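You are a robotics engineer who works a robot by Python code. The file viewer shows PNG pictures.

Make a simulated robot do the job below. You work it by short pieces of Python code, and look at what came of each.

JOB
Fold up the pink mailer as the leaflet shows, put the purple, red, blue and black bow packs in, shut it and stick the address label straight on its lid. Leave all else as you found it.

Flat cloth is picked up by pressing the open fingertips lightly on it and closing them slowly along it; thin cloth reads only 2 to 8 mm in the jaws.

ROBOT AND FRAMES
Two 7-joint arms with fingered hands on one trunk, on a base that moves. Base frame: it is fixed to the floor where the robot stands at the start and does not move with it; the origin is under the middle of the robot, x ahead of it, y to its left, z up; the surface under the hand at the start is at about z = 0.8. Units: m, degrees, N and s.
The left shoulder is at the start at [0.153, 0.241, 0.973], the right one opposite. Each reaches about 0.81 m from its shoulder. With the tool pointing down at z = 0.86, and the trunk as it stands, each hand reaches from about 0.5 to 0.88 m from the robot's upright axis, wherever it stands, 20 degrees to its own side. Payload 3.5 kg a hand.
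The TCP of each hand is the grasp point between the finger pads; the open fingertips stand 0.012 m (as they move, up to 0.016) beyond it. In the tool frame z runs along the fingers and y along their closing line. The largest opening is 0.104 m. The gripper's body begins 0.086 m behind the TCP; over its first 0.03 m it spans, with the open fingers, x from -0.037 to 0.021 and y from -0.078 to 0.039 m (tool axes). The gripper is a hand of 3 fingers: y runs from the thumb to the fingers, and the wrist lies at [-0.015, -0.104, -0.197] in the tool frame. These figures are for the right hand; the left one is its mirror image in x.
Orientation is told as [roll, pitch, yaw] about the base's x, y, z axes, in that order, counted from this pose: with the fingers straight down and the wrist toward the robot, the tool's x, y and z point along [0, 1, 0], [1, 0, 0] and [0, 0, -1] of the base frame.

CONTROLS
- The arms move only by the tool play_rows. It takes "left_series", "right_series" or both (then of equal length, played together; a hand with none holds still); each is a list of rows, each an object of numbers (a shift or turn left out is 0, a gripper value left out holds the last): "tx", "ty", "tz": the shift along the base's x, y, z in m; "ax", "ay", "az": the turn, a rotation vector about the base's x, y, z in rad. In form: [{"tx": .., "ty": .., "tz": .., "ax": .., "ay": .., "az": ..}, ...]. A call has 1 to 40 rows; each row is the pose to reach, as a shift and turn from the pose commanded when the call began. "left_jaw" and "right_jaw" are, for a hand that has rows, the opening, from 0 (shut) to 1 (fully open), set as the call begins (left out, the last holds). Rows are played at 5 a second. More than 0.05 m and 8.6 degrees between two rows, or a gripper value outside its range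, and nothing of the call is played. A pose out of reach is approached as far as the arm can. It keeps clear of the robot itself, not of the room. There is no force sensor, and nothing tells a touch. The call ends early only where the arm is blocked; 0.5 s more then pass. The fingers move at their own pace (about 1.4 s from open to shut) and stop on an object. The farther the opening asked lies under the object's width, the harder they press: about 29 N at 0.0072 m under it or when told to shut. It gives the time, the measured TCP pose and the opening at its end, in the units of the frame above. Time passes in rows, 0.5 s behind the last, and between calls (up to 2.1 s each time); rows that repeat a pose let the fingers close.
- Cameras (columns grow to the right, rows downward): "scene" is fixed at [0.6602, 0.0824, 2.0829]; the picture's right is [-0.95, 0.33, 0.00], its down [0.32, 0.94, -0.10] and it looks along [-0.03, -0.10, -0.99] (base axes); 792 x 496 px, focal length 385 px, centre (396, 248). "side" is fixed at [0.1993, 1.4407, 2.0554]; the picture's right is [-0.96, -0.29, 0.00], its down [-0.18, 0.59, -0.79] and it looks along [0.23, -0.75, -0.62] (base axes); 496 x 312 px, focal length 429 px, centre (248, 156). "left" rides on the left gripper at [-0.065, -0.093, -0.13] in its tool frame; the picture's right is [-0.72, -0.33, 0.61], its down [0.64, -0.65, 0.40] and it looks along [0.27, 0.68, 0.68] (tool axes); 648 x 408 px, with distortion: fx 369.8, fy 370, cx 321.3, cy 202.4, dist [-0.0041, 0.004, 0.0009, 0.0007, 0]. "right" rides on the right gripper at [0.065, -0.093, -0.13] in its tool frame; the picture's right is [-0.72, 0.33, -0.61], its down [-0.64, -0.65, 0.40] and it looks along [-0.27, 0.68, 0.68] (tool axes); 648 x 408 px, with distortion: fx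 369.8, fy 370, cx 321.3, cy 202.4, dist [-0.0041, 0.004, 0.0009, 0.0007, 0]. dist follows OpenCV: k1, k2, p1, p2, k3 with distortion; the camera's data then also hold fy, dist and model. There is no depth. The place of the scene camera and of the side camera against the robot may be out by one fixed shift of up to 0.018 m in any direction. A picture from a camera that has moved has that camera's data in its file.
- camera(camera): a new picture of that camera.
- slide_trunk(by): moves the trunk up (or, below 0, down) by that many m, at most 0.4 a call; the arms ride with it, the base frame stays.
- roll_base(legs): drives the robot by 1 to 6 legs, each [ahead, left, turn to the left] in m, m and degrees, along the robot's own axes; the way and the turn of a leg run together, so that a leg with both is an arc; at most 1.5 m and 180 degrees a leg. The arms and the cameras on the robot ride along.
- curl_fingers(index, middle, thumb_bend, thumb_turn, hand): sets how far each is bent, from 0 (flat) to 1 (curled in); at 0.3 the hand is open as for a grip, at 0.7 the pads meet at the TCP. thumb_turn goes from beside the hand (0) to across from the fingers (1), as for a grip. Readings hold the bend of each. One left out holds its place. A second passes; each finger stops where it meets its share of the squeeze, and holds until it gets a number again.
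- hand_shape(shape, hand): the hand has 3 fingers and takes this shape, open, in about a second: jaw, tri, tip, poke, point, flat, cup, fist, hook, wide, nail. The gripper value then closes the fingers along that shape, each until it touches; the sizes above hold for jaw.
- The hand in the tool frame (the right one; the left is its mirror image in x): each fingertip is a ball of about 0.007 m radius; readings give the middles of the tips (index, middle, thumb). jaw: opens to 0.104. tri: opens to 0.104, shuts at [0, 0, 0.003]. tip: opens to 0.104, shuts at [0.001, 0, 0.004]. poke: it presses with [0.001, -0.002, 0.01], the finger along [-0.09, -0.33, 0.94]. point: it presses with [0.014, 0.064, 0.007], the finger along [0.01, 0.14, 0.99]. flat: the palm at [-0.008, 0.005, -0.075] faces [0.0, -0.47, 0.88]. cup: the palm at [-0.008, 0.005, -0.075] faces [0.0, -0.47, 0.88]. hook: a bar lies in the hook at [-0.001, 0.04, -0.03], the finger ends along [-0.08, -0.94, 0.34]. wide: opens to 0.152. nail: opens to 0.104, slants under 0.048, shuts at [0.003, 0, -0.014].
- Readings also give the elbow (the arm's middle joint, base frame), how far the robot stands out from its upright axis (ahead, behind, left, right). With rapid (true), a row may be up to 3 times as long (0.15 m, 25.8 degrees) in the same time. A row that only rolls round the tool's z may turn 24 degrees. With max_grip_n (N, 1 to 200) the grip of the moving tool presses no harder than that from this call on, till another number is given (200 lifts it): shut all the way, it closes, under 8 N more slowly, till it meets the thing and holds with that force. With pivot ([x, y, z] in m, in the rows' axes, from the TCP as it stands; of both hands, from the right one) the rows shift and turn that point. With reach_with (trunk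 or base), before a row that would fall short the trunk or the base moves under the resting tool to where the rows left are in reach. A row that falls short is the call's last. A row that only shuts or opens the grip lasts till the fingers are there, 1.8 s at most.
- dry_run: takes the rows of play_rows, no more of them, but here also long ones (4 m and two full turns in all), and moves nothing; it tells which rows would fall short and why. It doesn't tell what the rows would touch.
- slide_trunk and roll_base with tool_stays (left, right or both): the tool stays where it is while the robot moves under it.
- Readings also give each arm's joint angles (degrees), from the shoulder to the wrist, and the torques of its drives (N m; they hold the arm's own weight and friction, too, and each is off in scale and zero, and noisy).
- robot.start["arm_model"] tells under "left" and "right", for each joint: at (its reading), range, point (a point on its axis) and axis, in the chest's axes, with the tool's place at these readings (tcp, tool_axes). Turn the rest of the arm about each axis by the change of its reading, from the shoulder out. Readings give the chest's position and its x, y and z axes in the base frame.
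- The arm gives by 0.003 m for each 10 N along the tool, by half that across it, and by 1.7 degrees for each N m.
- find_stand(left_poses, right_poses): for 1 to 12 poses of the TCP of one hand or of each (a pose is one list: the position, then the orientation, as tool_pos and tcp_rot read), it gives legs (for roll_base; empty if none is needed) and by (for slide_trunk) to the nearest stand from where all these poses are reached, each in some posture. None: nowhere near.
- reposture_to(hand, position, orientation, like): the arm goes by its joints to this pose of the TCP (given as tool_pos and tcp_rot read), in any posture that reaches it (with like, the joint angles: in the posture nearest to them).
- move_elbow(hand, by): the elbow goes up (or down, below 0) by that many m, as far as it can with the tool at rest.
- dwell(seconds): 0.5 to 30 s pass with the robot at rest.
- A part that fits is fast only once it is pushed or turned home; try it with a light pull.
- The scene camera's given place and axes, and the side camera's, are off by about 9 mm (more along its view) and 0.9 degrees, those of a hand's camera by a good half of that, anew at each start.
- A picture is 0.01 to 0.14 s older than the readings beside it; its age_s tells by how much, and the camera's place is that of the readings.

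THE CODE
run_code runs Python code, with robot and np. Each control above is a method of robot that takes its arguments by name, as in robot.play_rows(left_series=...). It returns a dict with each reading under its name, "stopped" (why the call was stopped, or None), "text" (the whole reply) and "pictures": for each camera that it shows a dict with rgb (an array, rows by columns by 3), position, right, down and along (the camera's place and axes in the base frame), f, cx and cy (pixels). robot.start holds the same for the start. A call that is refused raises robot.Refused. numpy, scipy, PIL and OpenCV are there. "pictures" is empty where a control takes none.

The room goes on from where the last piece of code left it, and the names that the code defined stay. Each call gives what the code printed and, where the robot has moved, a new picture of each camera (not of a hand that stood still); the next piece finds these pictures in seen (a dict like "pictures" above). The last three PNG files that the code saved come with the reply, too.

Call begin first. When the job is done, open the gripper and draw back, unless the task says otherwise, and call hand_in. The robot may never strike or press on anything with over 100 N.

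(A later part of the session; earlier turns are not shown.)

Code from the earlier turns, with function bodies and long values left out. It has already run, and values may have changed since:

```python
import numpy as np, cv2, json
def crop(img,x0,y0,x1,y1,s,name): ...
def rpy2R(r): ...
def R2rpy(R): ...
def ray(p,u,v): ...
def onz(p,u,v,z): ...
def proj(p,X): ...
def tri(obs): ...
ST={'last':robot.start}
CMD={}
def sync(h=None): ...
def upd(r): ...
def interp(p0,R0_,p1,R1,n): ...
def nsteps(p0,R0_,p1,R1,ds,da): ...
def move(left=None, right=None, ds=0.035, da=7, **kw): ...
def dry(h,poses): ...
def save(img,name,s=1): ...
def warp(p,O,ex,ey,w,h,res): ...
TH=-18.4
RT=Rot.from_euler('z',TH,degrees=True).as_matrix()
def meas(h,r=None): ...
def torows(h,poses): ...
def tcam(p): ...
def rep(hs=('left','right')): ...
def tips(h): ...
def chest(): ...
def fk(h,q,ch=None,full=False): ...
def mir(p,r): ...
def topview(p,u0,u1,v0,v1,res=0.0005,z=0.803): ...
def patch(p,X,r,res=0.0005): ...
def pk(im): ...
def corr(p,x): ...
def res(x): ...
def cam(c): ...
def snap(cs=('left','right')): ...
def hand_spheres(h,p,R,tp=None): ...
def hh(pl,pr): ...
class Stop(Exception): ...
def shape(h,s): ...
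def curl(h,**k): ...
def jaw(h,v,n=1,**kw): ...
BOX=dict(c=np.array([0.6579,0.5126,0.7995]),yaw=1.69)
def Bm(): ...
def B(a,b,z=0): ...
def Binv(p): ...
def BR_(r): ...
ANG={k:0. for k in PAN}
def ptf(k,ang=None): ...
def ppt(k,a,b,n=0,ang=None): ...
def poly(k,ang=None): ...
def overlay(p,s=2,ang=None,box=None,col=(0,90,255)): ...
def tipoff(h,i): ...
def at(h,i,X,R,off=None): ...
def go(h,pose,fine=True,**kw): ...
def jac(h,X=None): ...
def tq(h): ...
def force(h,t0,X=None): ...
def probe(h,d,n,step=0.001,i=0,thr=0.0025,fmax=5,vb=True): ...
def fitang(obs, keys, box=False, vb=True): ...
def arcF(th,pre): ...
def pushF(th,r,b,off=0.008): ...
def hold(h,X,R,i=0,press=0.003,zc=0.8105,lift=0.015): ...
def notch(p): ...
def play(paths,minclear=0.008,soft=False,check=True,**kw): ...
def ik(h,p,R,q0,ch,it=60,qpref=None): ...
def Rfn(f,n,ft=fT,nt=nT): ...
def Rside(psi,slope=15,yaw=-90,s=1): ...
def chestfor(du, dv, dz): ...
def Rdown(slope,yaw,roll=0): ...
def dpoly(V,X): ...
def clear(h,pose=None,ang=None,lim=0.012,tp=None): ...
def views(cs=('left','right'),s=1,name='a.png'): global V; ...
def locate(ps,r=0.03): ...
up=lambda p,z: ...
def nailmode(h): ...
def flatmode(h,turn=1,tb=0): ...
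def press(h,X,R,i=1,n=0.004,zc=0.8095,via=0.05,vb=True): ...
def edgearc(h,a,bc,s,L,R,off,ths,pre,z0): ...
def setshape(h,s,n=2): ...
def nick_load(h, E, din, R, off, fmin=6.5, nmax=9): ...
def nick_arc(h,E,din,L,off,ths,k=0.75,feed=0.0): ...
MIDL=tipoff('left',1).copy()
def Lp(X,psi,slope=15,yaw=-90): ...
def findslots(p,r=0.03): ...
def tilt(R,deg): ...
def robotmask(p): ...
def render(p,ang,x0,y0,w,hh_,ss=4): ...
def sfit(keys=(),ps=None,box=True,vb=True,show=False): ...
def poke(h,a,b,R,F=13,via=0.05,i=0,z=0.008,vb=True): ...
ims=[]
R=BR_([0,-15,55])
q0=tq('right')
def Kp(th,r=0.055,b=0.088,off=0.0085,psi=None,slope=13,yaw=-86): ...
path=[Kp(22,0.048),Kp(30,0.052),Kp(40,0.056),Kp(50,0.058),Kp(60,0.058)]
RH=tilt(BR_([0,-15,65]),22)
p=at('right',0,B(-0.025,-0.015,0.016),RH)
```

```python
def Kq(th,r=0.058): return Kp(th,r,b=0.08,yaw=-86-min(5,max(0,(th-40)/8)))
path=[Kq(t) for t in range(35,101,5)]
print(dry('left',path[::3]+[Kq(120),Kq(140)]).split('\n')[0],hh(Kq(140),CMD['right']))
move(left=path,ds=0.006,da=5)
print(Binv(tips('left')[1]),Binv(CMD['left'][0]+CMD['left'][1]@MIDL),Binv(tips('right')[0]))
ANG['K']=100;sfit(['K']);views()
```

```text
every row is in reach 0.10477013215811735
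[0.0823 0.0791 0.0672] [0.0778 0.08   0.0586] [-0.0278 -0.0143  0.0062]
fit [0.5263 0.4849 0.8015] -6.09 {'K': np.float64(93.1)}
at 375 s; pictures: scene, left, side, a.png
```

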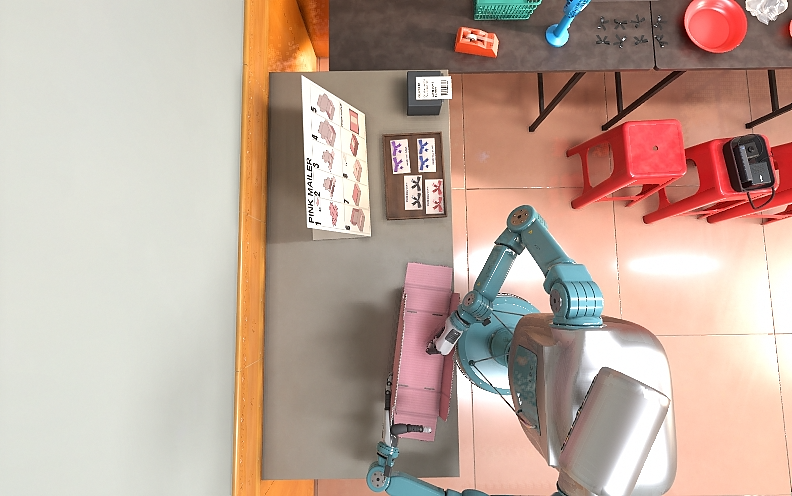

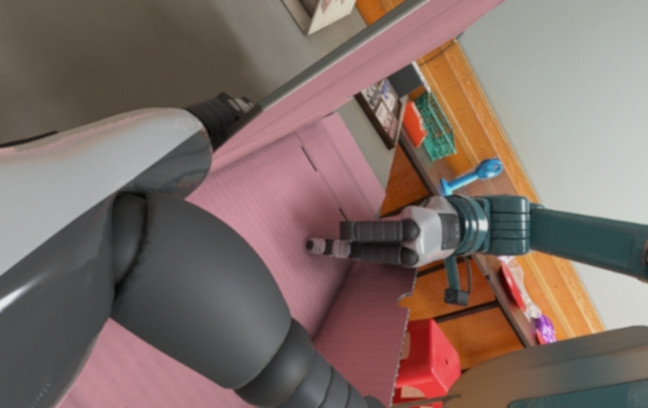

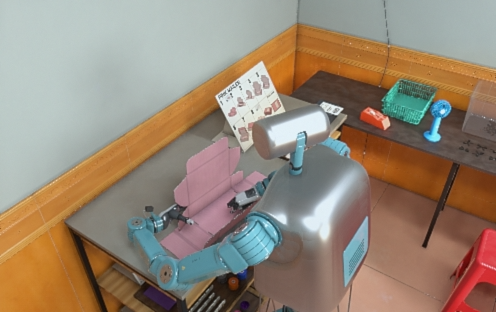

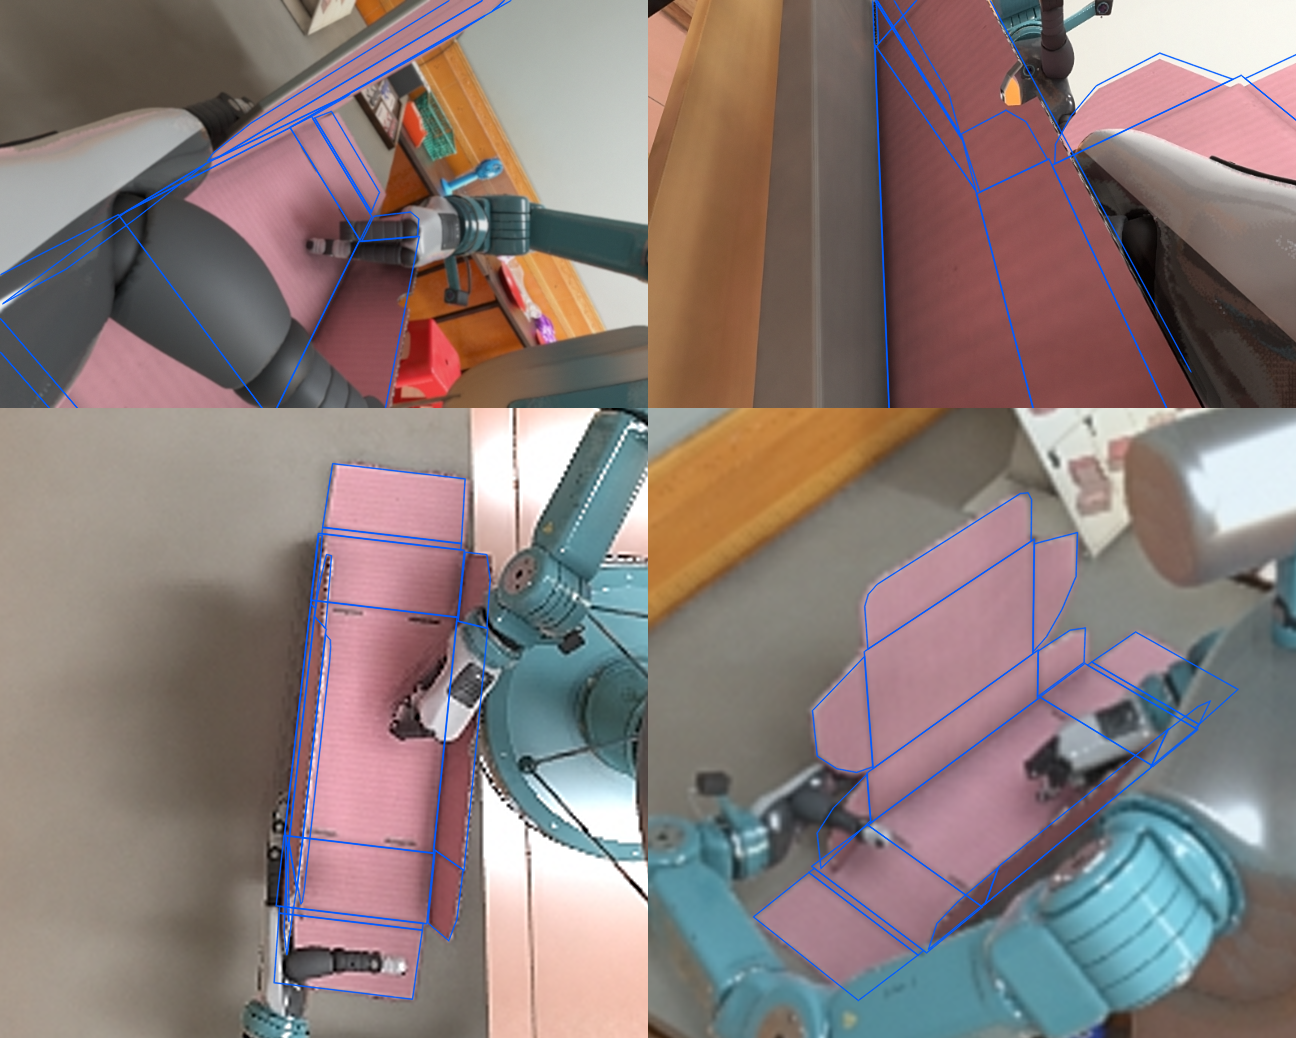

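```python
move(left=[Kq(t) for t in (85,70,55,45)],ds=0.008,da=6)
p=CMD['left'];move(left=[(p[0]+Bm()@[0.01,0,0],None),(p[0]+Bm()@[0.01,0.14,0.01],None)],ds=0.02)
ANG['K']=52;ANG['eKL']=25;sfit(['K','eKL']);views()
```

```text
['left hand out of reach, approached as far as the arm can: row 8 (row 8: the arm is stretched; short by 0.013 m and 0.0 degrees)']
left pos [0.6598 0.7079 0.94  ] rpy [-144.8   48.7  -70.3] gap 0.1609 err [0. 0. 0.] aerr [0. 0. 0.] 
   q [69.3, 18.1, -46.4, 16.4, 134.7, -103.4, 47.4] elb [0.4375 0.8745 1.0151] bend [0.0, 0.0, 0.03, 0.95]
right pos [0.4956 0.4696 0.8102] rpy [-21.9 -23.6  65. ] gap 0.0002 err [-0.0025  0.0027  0.0069] aerr [ 0.3 -0.4  0.2] 
   q [13.8, 48.9, -45.6, 133.9, 11.2, -34.9, 4.3] elb [0.2212 0.1014 0.9355] bend [0.68, 0.93, 1.0, 1.0]
Traceback (most recent call last):
  File "code56", line 3, in <module>
    p=CMD['left'];move(left=[(p[0]+Bm()@[0.01,0,0],None),(p[0]+Bm()@[0.01,0.14,0.01],None)],ds=0.02)
                  ~~~~^^^^^^^^^^^^^^^^^^^^^^^^^^^^^^^^^^^^^^^^^^^^^^^^^^^^^^^^^^^^^^^^^^^^^^^^^^^^^^
  File "code3", line 53, in move
    return play(paths,**kw)
  File "code27", line 17, in play
    rep();raise Stop(str(r['stopped'])+str(short))
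          ^^^^^^^^^^^^^^^^^^^^^^^^^^^^^^^^^^^^^^^^
Stop: None['left hand out of reach, approached as far as the arm can: row 8 (row 8: the arm is stretched; short by 0.013 m and 0.0 degrees)']
at 380 s; pictures: scene, left, side
```

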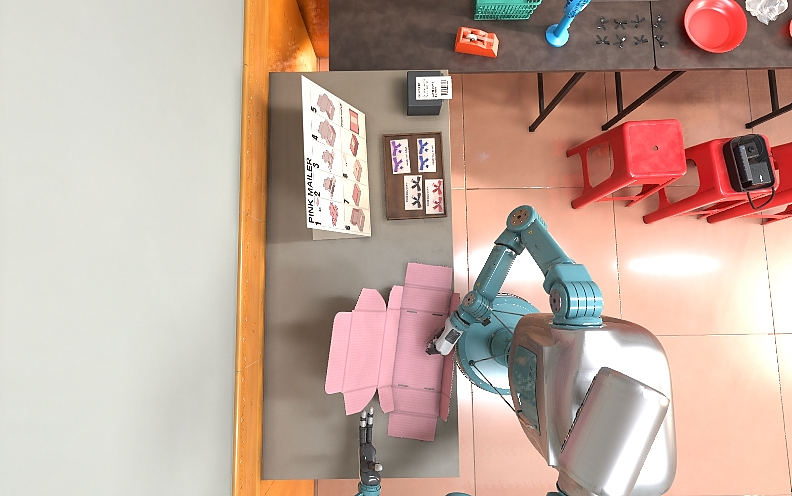

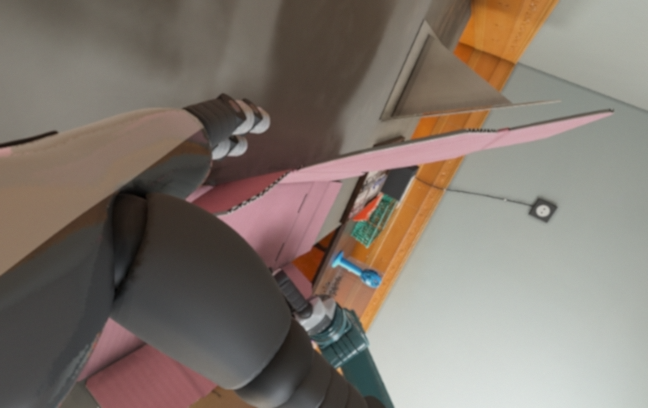

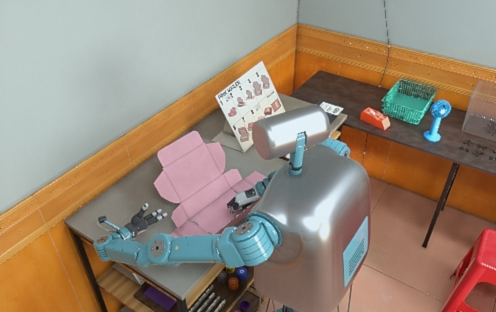

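```python
ANG['K']=52;ANG['eKL']=25;sfit(['K','eKL','lid','wL','tuck']);views()
```

```text
fit [0.5247 0.4866 0.8015] -6.48 {'K': np.float64(52.8), 'eKL': np.float64(20.7), 'lid': np.float64(0.2), 'wL': np.float64(5.5), 'tuck': np.float64(-13.1)}
at 380 s; pictures: a.png
```

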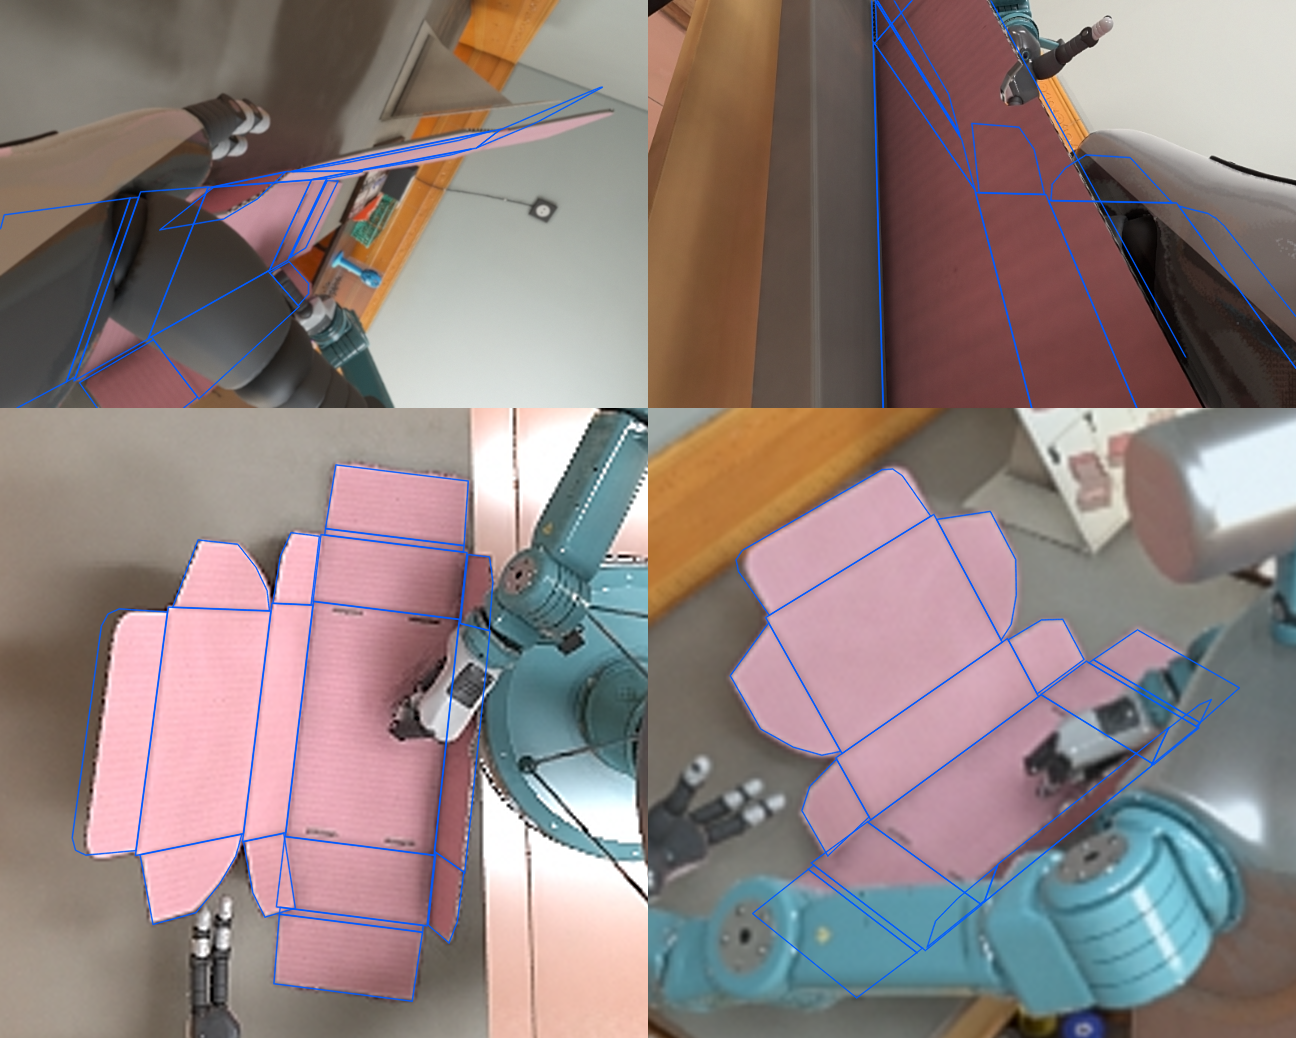

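```python
ANG['tuck']=0;ANG['lid']=0;ANG['wL']=0
def Ep(e,b=0.183): return Lp(ppt('eKL',0.108,b,0.008,dict(ANG,eKL=e)),40,15,-80)
pre=Ep(35);pre0=(pre[0]+Bm()@[0,0.05,0],pre[1])
path=[Lp(B(0.135,0.225,0.035),30,15,-80),pre0,pre,Ep(20),Ep(5),Ep(-10),Ep(-16)]
for p in path: print(clear('left',p,lim=0.004))
print(dry('left',path).split('\n')[0])
move(left=path[:3],ds=0.015);move(left=path[3:],ds=0.005)
upd(robot.dwell(seconds=1));print(Binv(tips('left')[1]),Binv(CMD['left'][0]+CMD['left'][1]@MIDL))
i1=cam('side')
move(left=[Ep(15),(Ep(15)[0]+Bm()@[0,0.045,0],None)],ds=0.01)
ANG['eKL']=5;sfit(['K','eKL']);views()
```

```text
[]
[]
[]
['eKL-idx13 -3']
['eKL-mid19 1']
[]
[]
every row is in reach
[0.1009 0.1811 0.0185] [0.1043 0.1828 0.0169]
fit [0.5266 0.4854 0.8015] -6.95 {'K': np.float64(33.9), 'eKL': np.float64(9.4)}
at 390 s; pictures: scene, left, side, a.png
```

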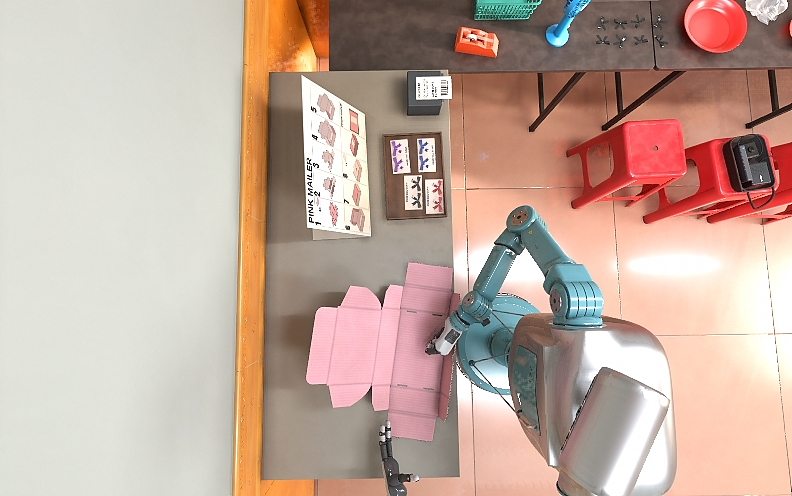

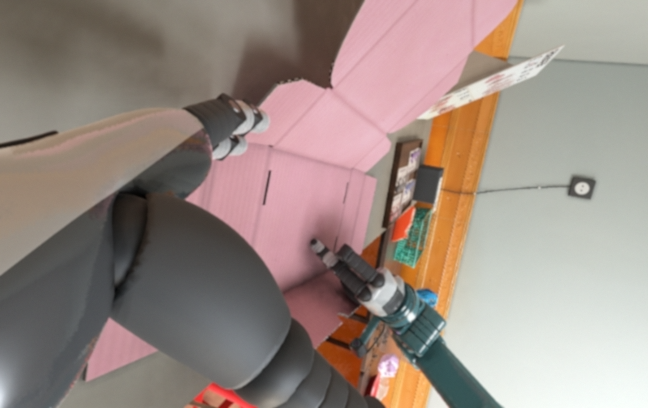

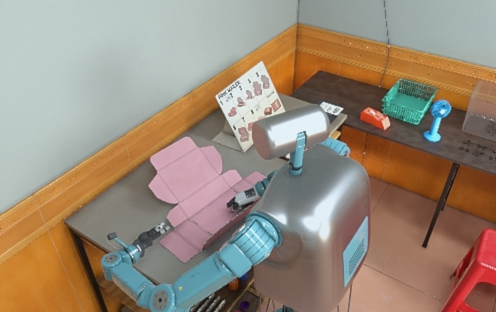

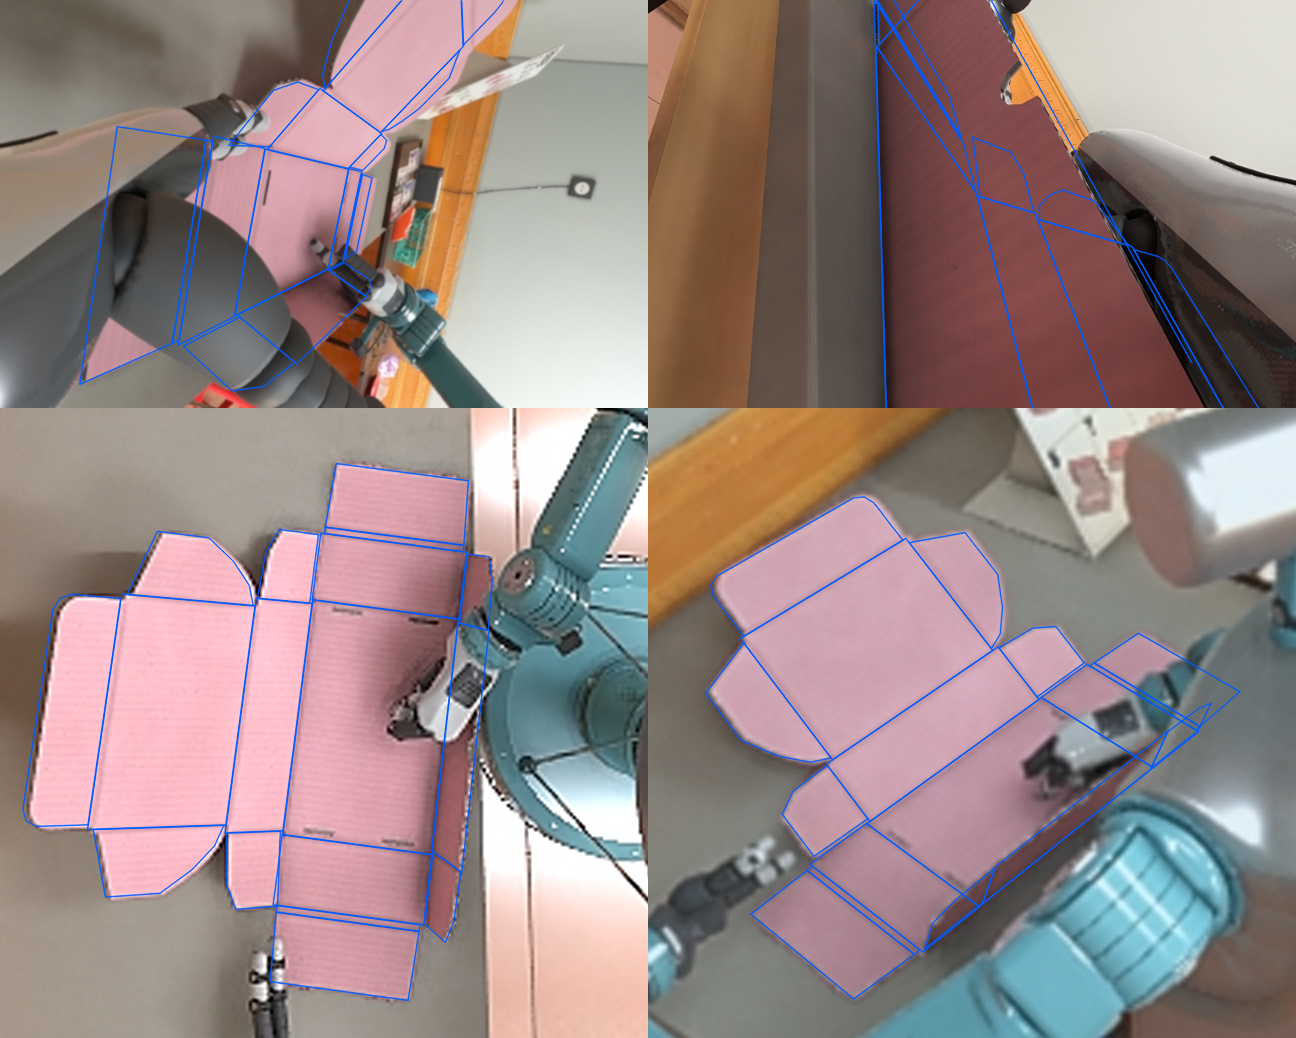

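```python
def Kq(th,r=0.056): return Kp(th,r,b=0.085,slope=12,yaw=-86-min(6,max(0,(th-36)/7)))
path=[Lp(B(0.13,0.225,0.025),5,12,-83),Lp(B(0.132,0.21,0.011),5,12,-84),Lp(B(0.135,0.085,0.012),5,12,-86),Kq(34)]
for p in path: print(clear('left',p,lim=0.004))
print(dry('left',path).split('\n')[0])
move(left=path,ds=0.012)
move(left=[Kq(t,0.056 if t<70 else 0.052) for t in range(40,121,5)],ds=0.006,da=5)
print(Binv(tips('left')[1]),Binv(CMD['left'][0]+CMD['left'][1]@MIDL),Binv(tips('right')[0]))
ANG['K']=112;sfit(['K']);views()
```

```text
[]
[]
['K-mid17 -0', 'eKL-palm6 -12']
['K-mid18 -7', 'lid-idx12 -2', 'eKL-palm6 -12', 'wL-idx11 -7']
left hand would fall short: row 1, 2, 3 (row 1: the arm is stretched; short by 0.016 m and 5.0 degrees; another posture of the arm reaches the last pose; with reach_with the robot looks for a place from which the rows are in reach)
['left hand out of reach, approached as far as the arm can: row 8 (row 8: the arm is stretched; short by 0.003 m and 1.0 degrees)']
left pos [0.6718 0.746  0.9245] rpy [-164.6   52.1  -79.4] gap 0.1608 err [0. 0. 0.] aerr [0. 0. 0.] 
   q [67.9, 20.3, -45.9, 12.2, 137.2, -103.4, 56.9] elb [0.4302 0.8855 1.0095] bend [0.0, 0.0, 0.03, 0.95]
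right pos [0.497  0.4676 0.8114] rpy [-22.1 -23.7  65.1] gap 0.0002 err [-0.001   0.0006  0.0081] aerr [ 0.3 -0.6  0.3] 
   q [13.8, 48.7, -45.6, 133.7, 11.1, -34.8, 4.3] elb [0.2185 0.1043 0.9377] bend [0.68, 0.93, 1.0, 1.0]
Traceback (most recent call last):
  File "code59", line 6, in <module>
    move(left=path,ds=0.012)
    ~~~~^^^^^^^^^^^^^^^^^^^^
  File "code3", line 53, in move
    return play(paths,**kw)
  File "code27", line 17, in play
    rep();raise Stop(str(r['stopped'])+str(short))
          ^^^^^^^^^^^^^^^^^^^^^^^^^^^^^^^^^^^^^^^^
Stop: None['left hand out of reach, approached as far as the arm can: row 8 (row 8: the arm is stretched; short by 0.003 m and 1.0 degrees)']
at 392 s; pictures: scene, left, side
```

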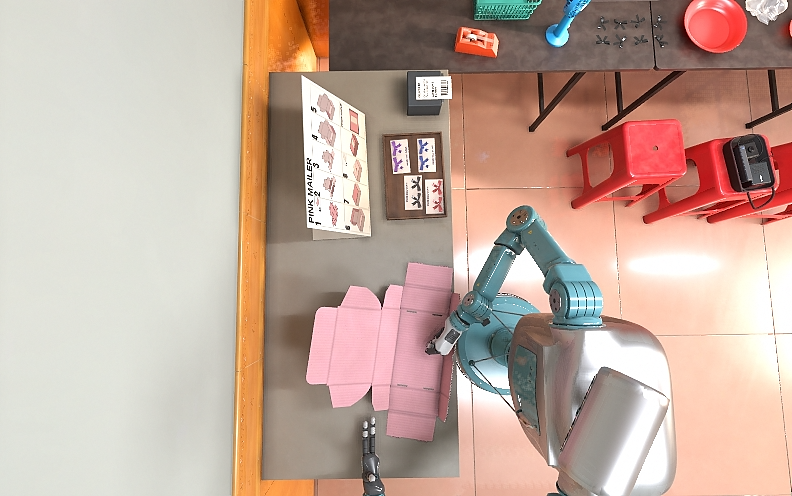

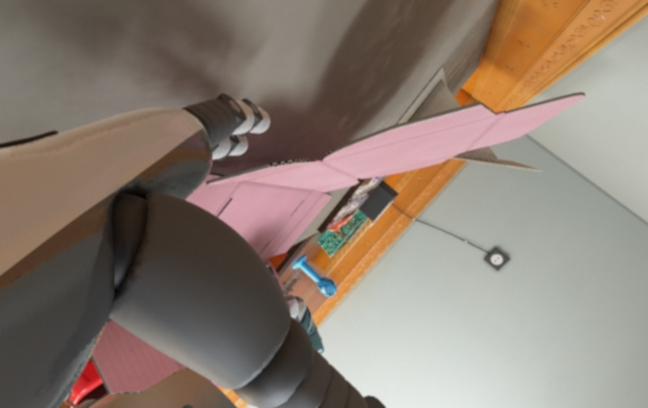

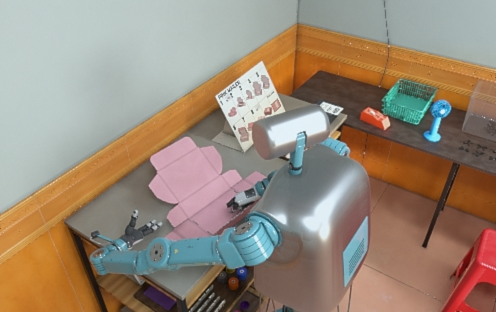

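```python
def base(legs,stay=None):
    old={h:(CMD[h][0]-meas(h)[0],CMD[h][1]) for h in CMD}
    r=upd(robot.roll_base(legs=legs,**({'tool_stays':stay} if stay else {})));sync()
    x,y,hd=r['robot x, y, heading'];print('base',(RT.T@[x,y,0])[:2],round(hd-TH,1),[l for l in r['text'].split('\n') if 'short' in l or 'bump' in l]);return old
q0=tq('right')
old=base([[0.0,0.06,0]],'both');rep();print(Binv(tips('right')[0]))
sfit(['K']);print(dry('left',path).split('\n')[0])
```

```text
base [0.0992 0.5653] 0.9 ['cut short: leg 1']
left pos [0.6725 0.7442 0.9223] rpy [-164.5   52.   -79.2] gap 0.1608 err [0. 0. 0.] aerr [0. 0. 0.] 
   q [71.8, 15.3, -43.0, 1.1, 132.0, -106.7, 52.8] elb [0.4437 0.8725 1.0284] bend [0.0, 0.0, 0.03, 0.95]
right pos [0.4971 0.4677 0.8115] rpy [-22.1 -23.8  65.2] gap 0.0002 err [0. 0. 0.] aerr [0. 0. 0.] 
   q [13.1, 51.2, -44.6, 134.0, 12.0, -32.9, 4.8] elb [0.2181 0.1044 0.9455] bend [0.68, 0.93, 1.0, 1.0]
[-0.0264 -0.017   0.0067]
fit [0.5268 0.4859 0.8015] -6.98 {'K': np.float64(33.4)}
left hand would fall short: row 1, 2 (row 1: the arm is stretched; short by 0.008 m and 2.0 degrees; another posture of the arm reaches the last pose; with reach_with the robot looks for a place from which the rows are in reach)
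at 393 s; pictures: scene, side
```

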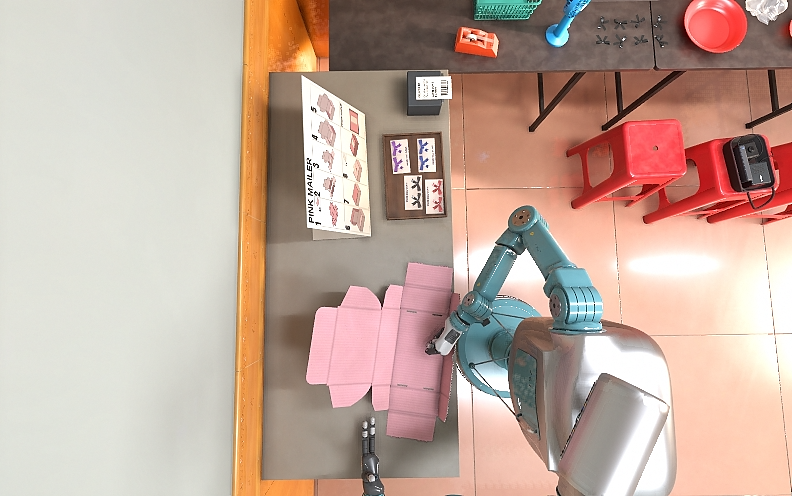

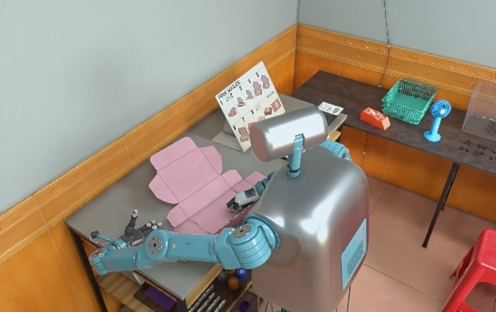

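```python
print('dF right',force('right',q0,tips('right')[0]))
path=[Lp(B(0.122,0.215,0.022),8,12,-76),Lp(B(0.126,0.20,0.011),8,12,-77),Lp(B(0.133,0.14,0.011),5,12,-83),Lp(B(0.135,0.085,0.012),5,12,-86),Kq(34)]
for p in path: print(clear('left',p,lim=0.004))
t=dry('left',path).split('\n')[0];print(t)
if t.startswith('every'):
    move(left=path,ds=0.012)
    print(Binv(tips('left')[1]));rep()
```

```text
dF right [ 0.859  -0.1731  0.4327]
[]
[]
['eKL-mid16 3']
['K-mid17 0', 'eKL-palm6 -13']
['K-mid17 -7', 'lid-idx12 -2', 'eKL-palm6 -11', 'wL-idx11 -7']
left hand would fall short: row 1, 2, 3, 4, 5 (row 1: joint 4 at its end (1 is at the shoulder); short by 0.012 m and 7.0 degrees; another posture of the arm reaches the last pose; with reach_with the robot looks for a place from which the rows are in reach)
at 393 s; pictures: scene, side
```

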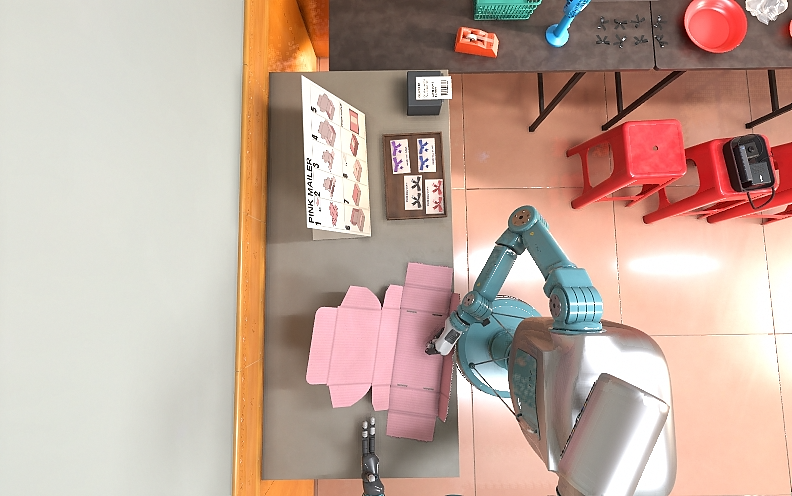

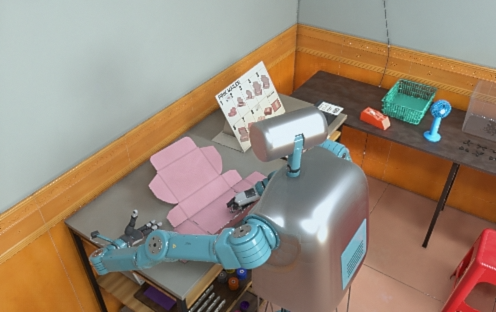

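```python
CMD['right']=up(CMD['right'],-0.008)
def repost(h,pose,like=None):
    p,R=pose
    r=upd(robot.reposture_to(hand=h,position=[float(x) for x in RT@p],orientation=[float(x) for x in R2rpy(RT@R)],**({'like':[float(x) for x in like]} if like is not None else {})))
    sync(h);return r
tg=Lp(B(0.115,0.235,0.065),15,13,-78)
q,e=ik('left',*tg,np.array([55,25,-45,45,137,-90,57.]),chest());print(q,e)
q0_=np.array(ST['last']['left_joint angles'])
for t in np.linspace(0,1,5): 
    ps=fk('left',q0_+(q-q0_)*t);print(Binv(ps[0]+ps[1]@MIDL),clear('left',ps))
repost('left',tg,q);rep(['left'])
print(dry('left',path).split('\n')[0])
```

```text
[ 49.4882  30.285  -24.1471  55.6282 127.2761 -88.5673  73.6923] 0.0008657210216509185
[0.1233 0.2264 0.0246] []
[0.1252 0.223  0.0244] []
[0.1253 0.2241 0.0315] []
[0.1223 0.2288 0.0454] []
[0.115 0.235 0.065] []
left pos [0.6546 0.752  0.9637] rpy [-155.9   51.2  -69.5] gap 0.1608 err [0. 0. 0.] aerr [0. 0. 0.] 
   q [57.1, 38.4, -48.8, 55.4, 148.1, -81.4, 65.5] elb [0.3699 0.9819 0.9903] bend [0.0, 0.0, 0.03, 0.95]
every row is in reach
at 395 s; pictures: scene, left, side
```

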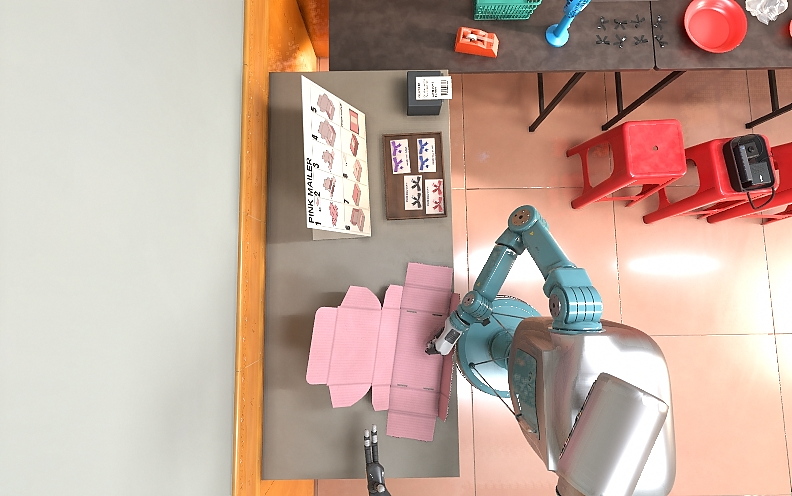

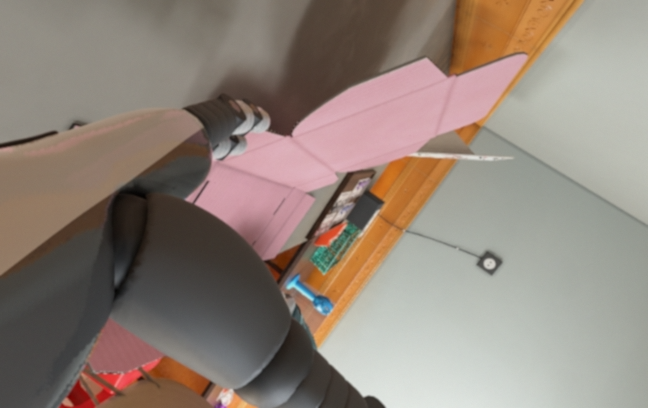

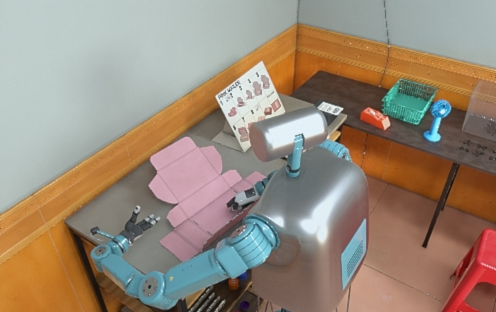

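```python
def Kq(th,r=0.056): return Kp(th,r,b=0.10,slope=12,yaw=-86-min(6,max(0,(th-36)/7)))
path=[Lp(B(0.122,0.215,0.022),8,12,-76),Lp(B(0.126,0.20,0.011),8,12,-77),Lp(B(0.133,0.14,0.011),5,12,-83),Lp(B(0.133,0.10,0.012),5,12,-85),Kq(34)]
p2=[Kq(t,0.056 if t<70 else 0.052) for t in range(40,121,5)]
t=dry('left',path+p2[::2]).split('\n')[0];print(t)
if t.startswith('every'):
    move(left=path,ds=0.012)
    move(left=p2,ds=0.006,da=5)
    print(Binv(tips('left')[1]),Binv(CMD['left'][0]+CMD['left'][1]@MIDL),Binv(tips('right')[0]))
    ANG['K']=112;sfit(['K']);views()
```

```text
every row is in reach
[0.0604 0.1001 0.0489] [0.0609 0.1    0.0493] [-0.0264 -0.0168  0.0063]
fit [0.5269 0.4886 0.8015] 0.85 {'K': np.float64(95.0)}
at 407 s; pictures: scene, left, side, a.png
```

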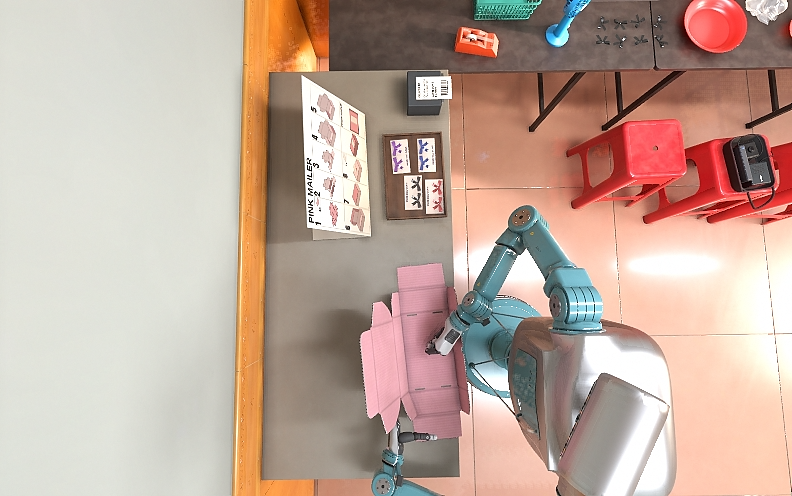

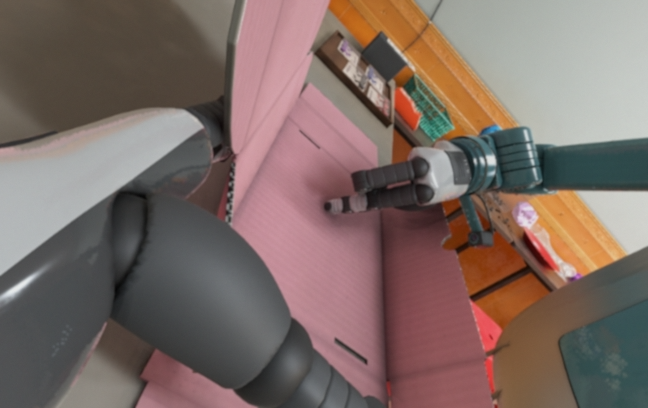

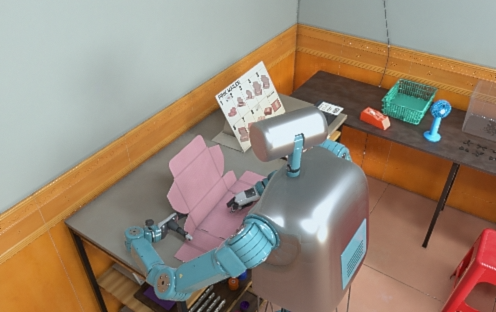

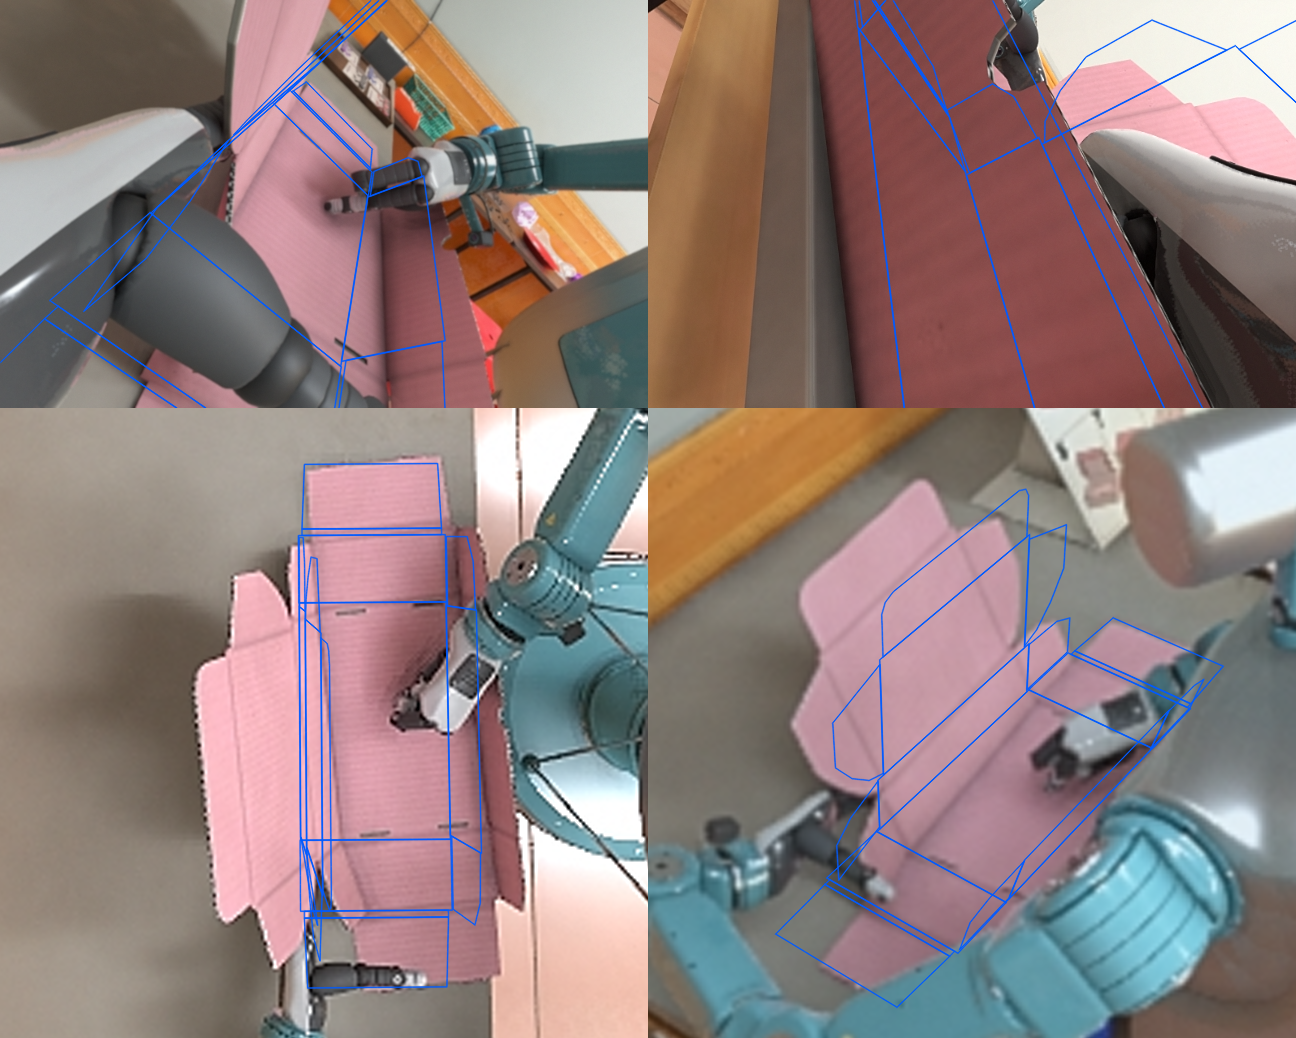

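```python
p=CMD['left'];move(left=(p[0]+[0.03,0,-0.012],None),ds=0.008)
q0=tq('right');move(right=up(CMD['right'],0.015),ds=0.005);print('release',force('right',q0,tips('right')[0]))
move(right=up(CMD['right'],0.07))
BOX['c']=np.array([0.50,0.485,0.8015]);BOX['yaw']=7;ANG['K']=45;ANG['eKL']=12
sfit(['K']);sfit(['K','eKL']);views();rep()
```

```text
release [ 0.0789 -0.3433 -1.8807]
['right hand out of reach, approached as far as the arm can: row 2 (row 2: joint 4 at its end (1 is at the shoulder); short by 0.018 m and 0.0 degrees)']
left pos [0.5552 0.6555 0.864 ] rpy [-82.4   9.2 -58. ] gap 0.1608 err [-0.0011  0.0006  0.0006] aerr [-0.1  0.2  0.1] 
   q [57.0, 19.0, -44.2, 45.6, 120.0, -95.8, -9.4] elb [0.404  0.8908 0.9637] bend [0.0, 0.0, 0.03, 0.95]
right pos [0.4985 0.4683 0.8772] rpy [-22.  -23.7  65.2] gap 0.0002 err [0. 0. 0.] aerr [0. 0. 0.] 
   q [20.4, 53.7, -42.0, 143.8, 19.7, -44.2, 6.9] elb [0.241  0.0958 0.9602] bend [0.71, 0.93, 1.0, 1.0]
Traceback (most recent call last):
  File "code64", line 4, in <module>
    move(right=up(CMD['right'],0.07))
    ~~~~^^^^^^^^^^^^^^^^^^^^^^^^^^^^^
  File "code3", line 53, in move
    return play(paths,**kw)
  File "code27", line 17, in play
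    rep();raise Stop(str(r['stopped'])+str(short))
          ^^^^^^^^^^^^^^^^^^^^^^^^^^^^^^^^^^^^^^^^
Stop: None['right hand out of reach, approached as far as the arm can: row 2 (row 2: joint 4 at its end (1 is at the shoulder); short by 0.018 m and 0.0 degrees)']
at 411 s; pictures: scene, right, left, side
```

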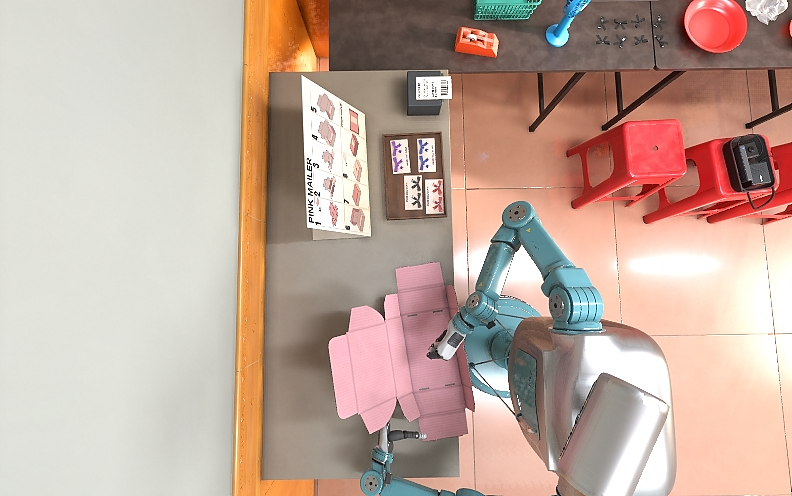

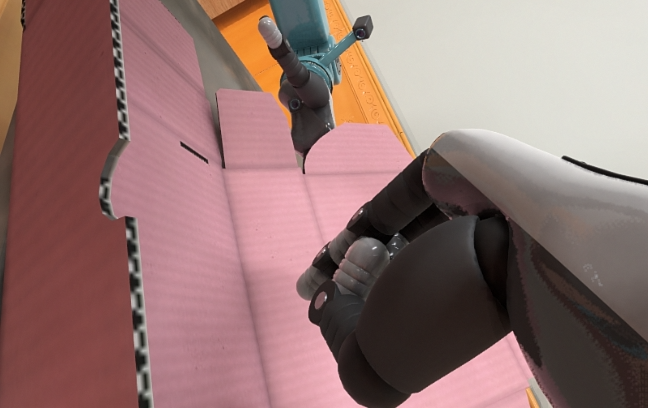

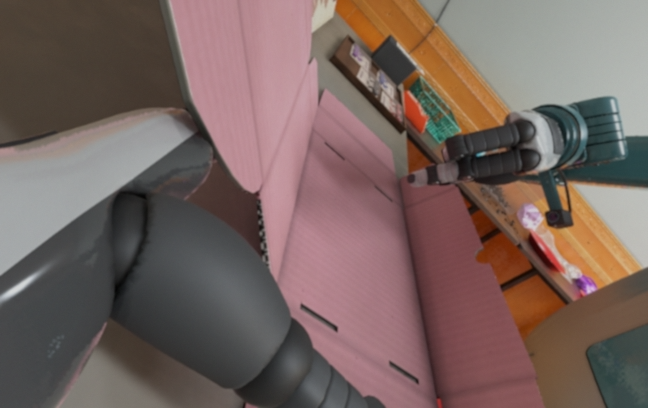

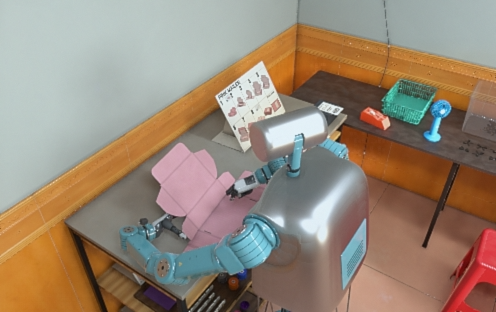

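```python
move(right=([0.53,0.43,0.93],rpy2R([0,0,55])))
setshape('right','jaw');flatmode('right',turn=0.0);r=curl('right',thumb_turn=0);print(r['right_fingertips'])
BOX['c']=np.array([0.495,0.485,0.8015]);BOX['yaw']=9;ANG['K']=48;ANG['eKL']=12
sfit(['K']);sfit(['K','eKL']);views();rep()
```

```text
right jaw [0.31, 0.3, 0.34, 0.97] [[0.006, 0.0569, 0.003], [-0.0111, 0.0586, 0.0038], [0.0001, -0.059, 0.0018]]
right [0.0, 0.0, 0.01, 0.0] [[0.0111, 0.0966, -0.0243], [-0.0109, 0.1057, -0.0191], [0.107, -0.0461, -0.0896]]
[[0.0111, 0.0966, -0.0243], [-0.0109, 0.1073, -0.0188], [0.107, -0.0461, -0.0896]]
fit [0.4895 0.4819 0.8015] 10.26 {'K': np.float64(44.2)}
fit [0.4899 0.4822 0.8015] 10.19 {'K': np.float64(44.5), 'eKL': np.float64(15.4)}
left pos [0.5552 0.6557 0.8639] rpy [-82.4   9.2 -58. ] gap 0.1606 err [-0.001   0.0007  0.0005] aerr [-0.1  0.2  0.1] 
   q [57.0, 19.0, -44.2, 45.6, 120.0, -95.8, -9.4] elb [0.4021 0.8916 0.966 ] bend [0.0, 0.0, 0.03, 0.95]
right pos [0.5293 0.431  0.9298] rpy [ 0.   0.1 54.8] gap 0.1686 err [-0.0007  0.001  -0.0002] aerr [-0.1  0.1 -0.2] 
   q [55.3, 48.0, -41.4, 129.3, 67.4, -79.8, 10.0] elb [0.3555 0.1181 1.0129] bend [0.0, 0.0, 0.01, 0.0]
at 419 s; pictures: scene, right, side, a.png
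```

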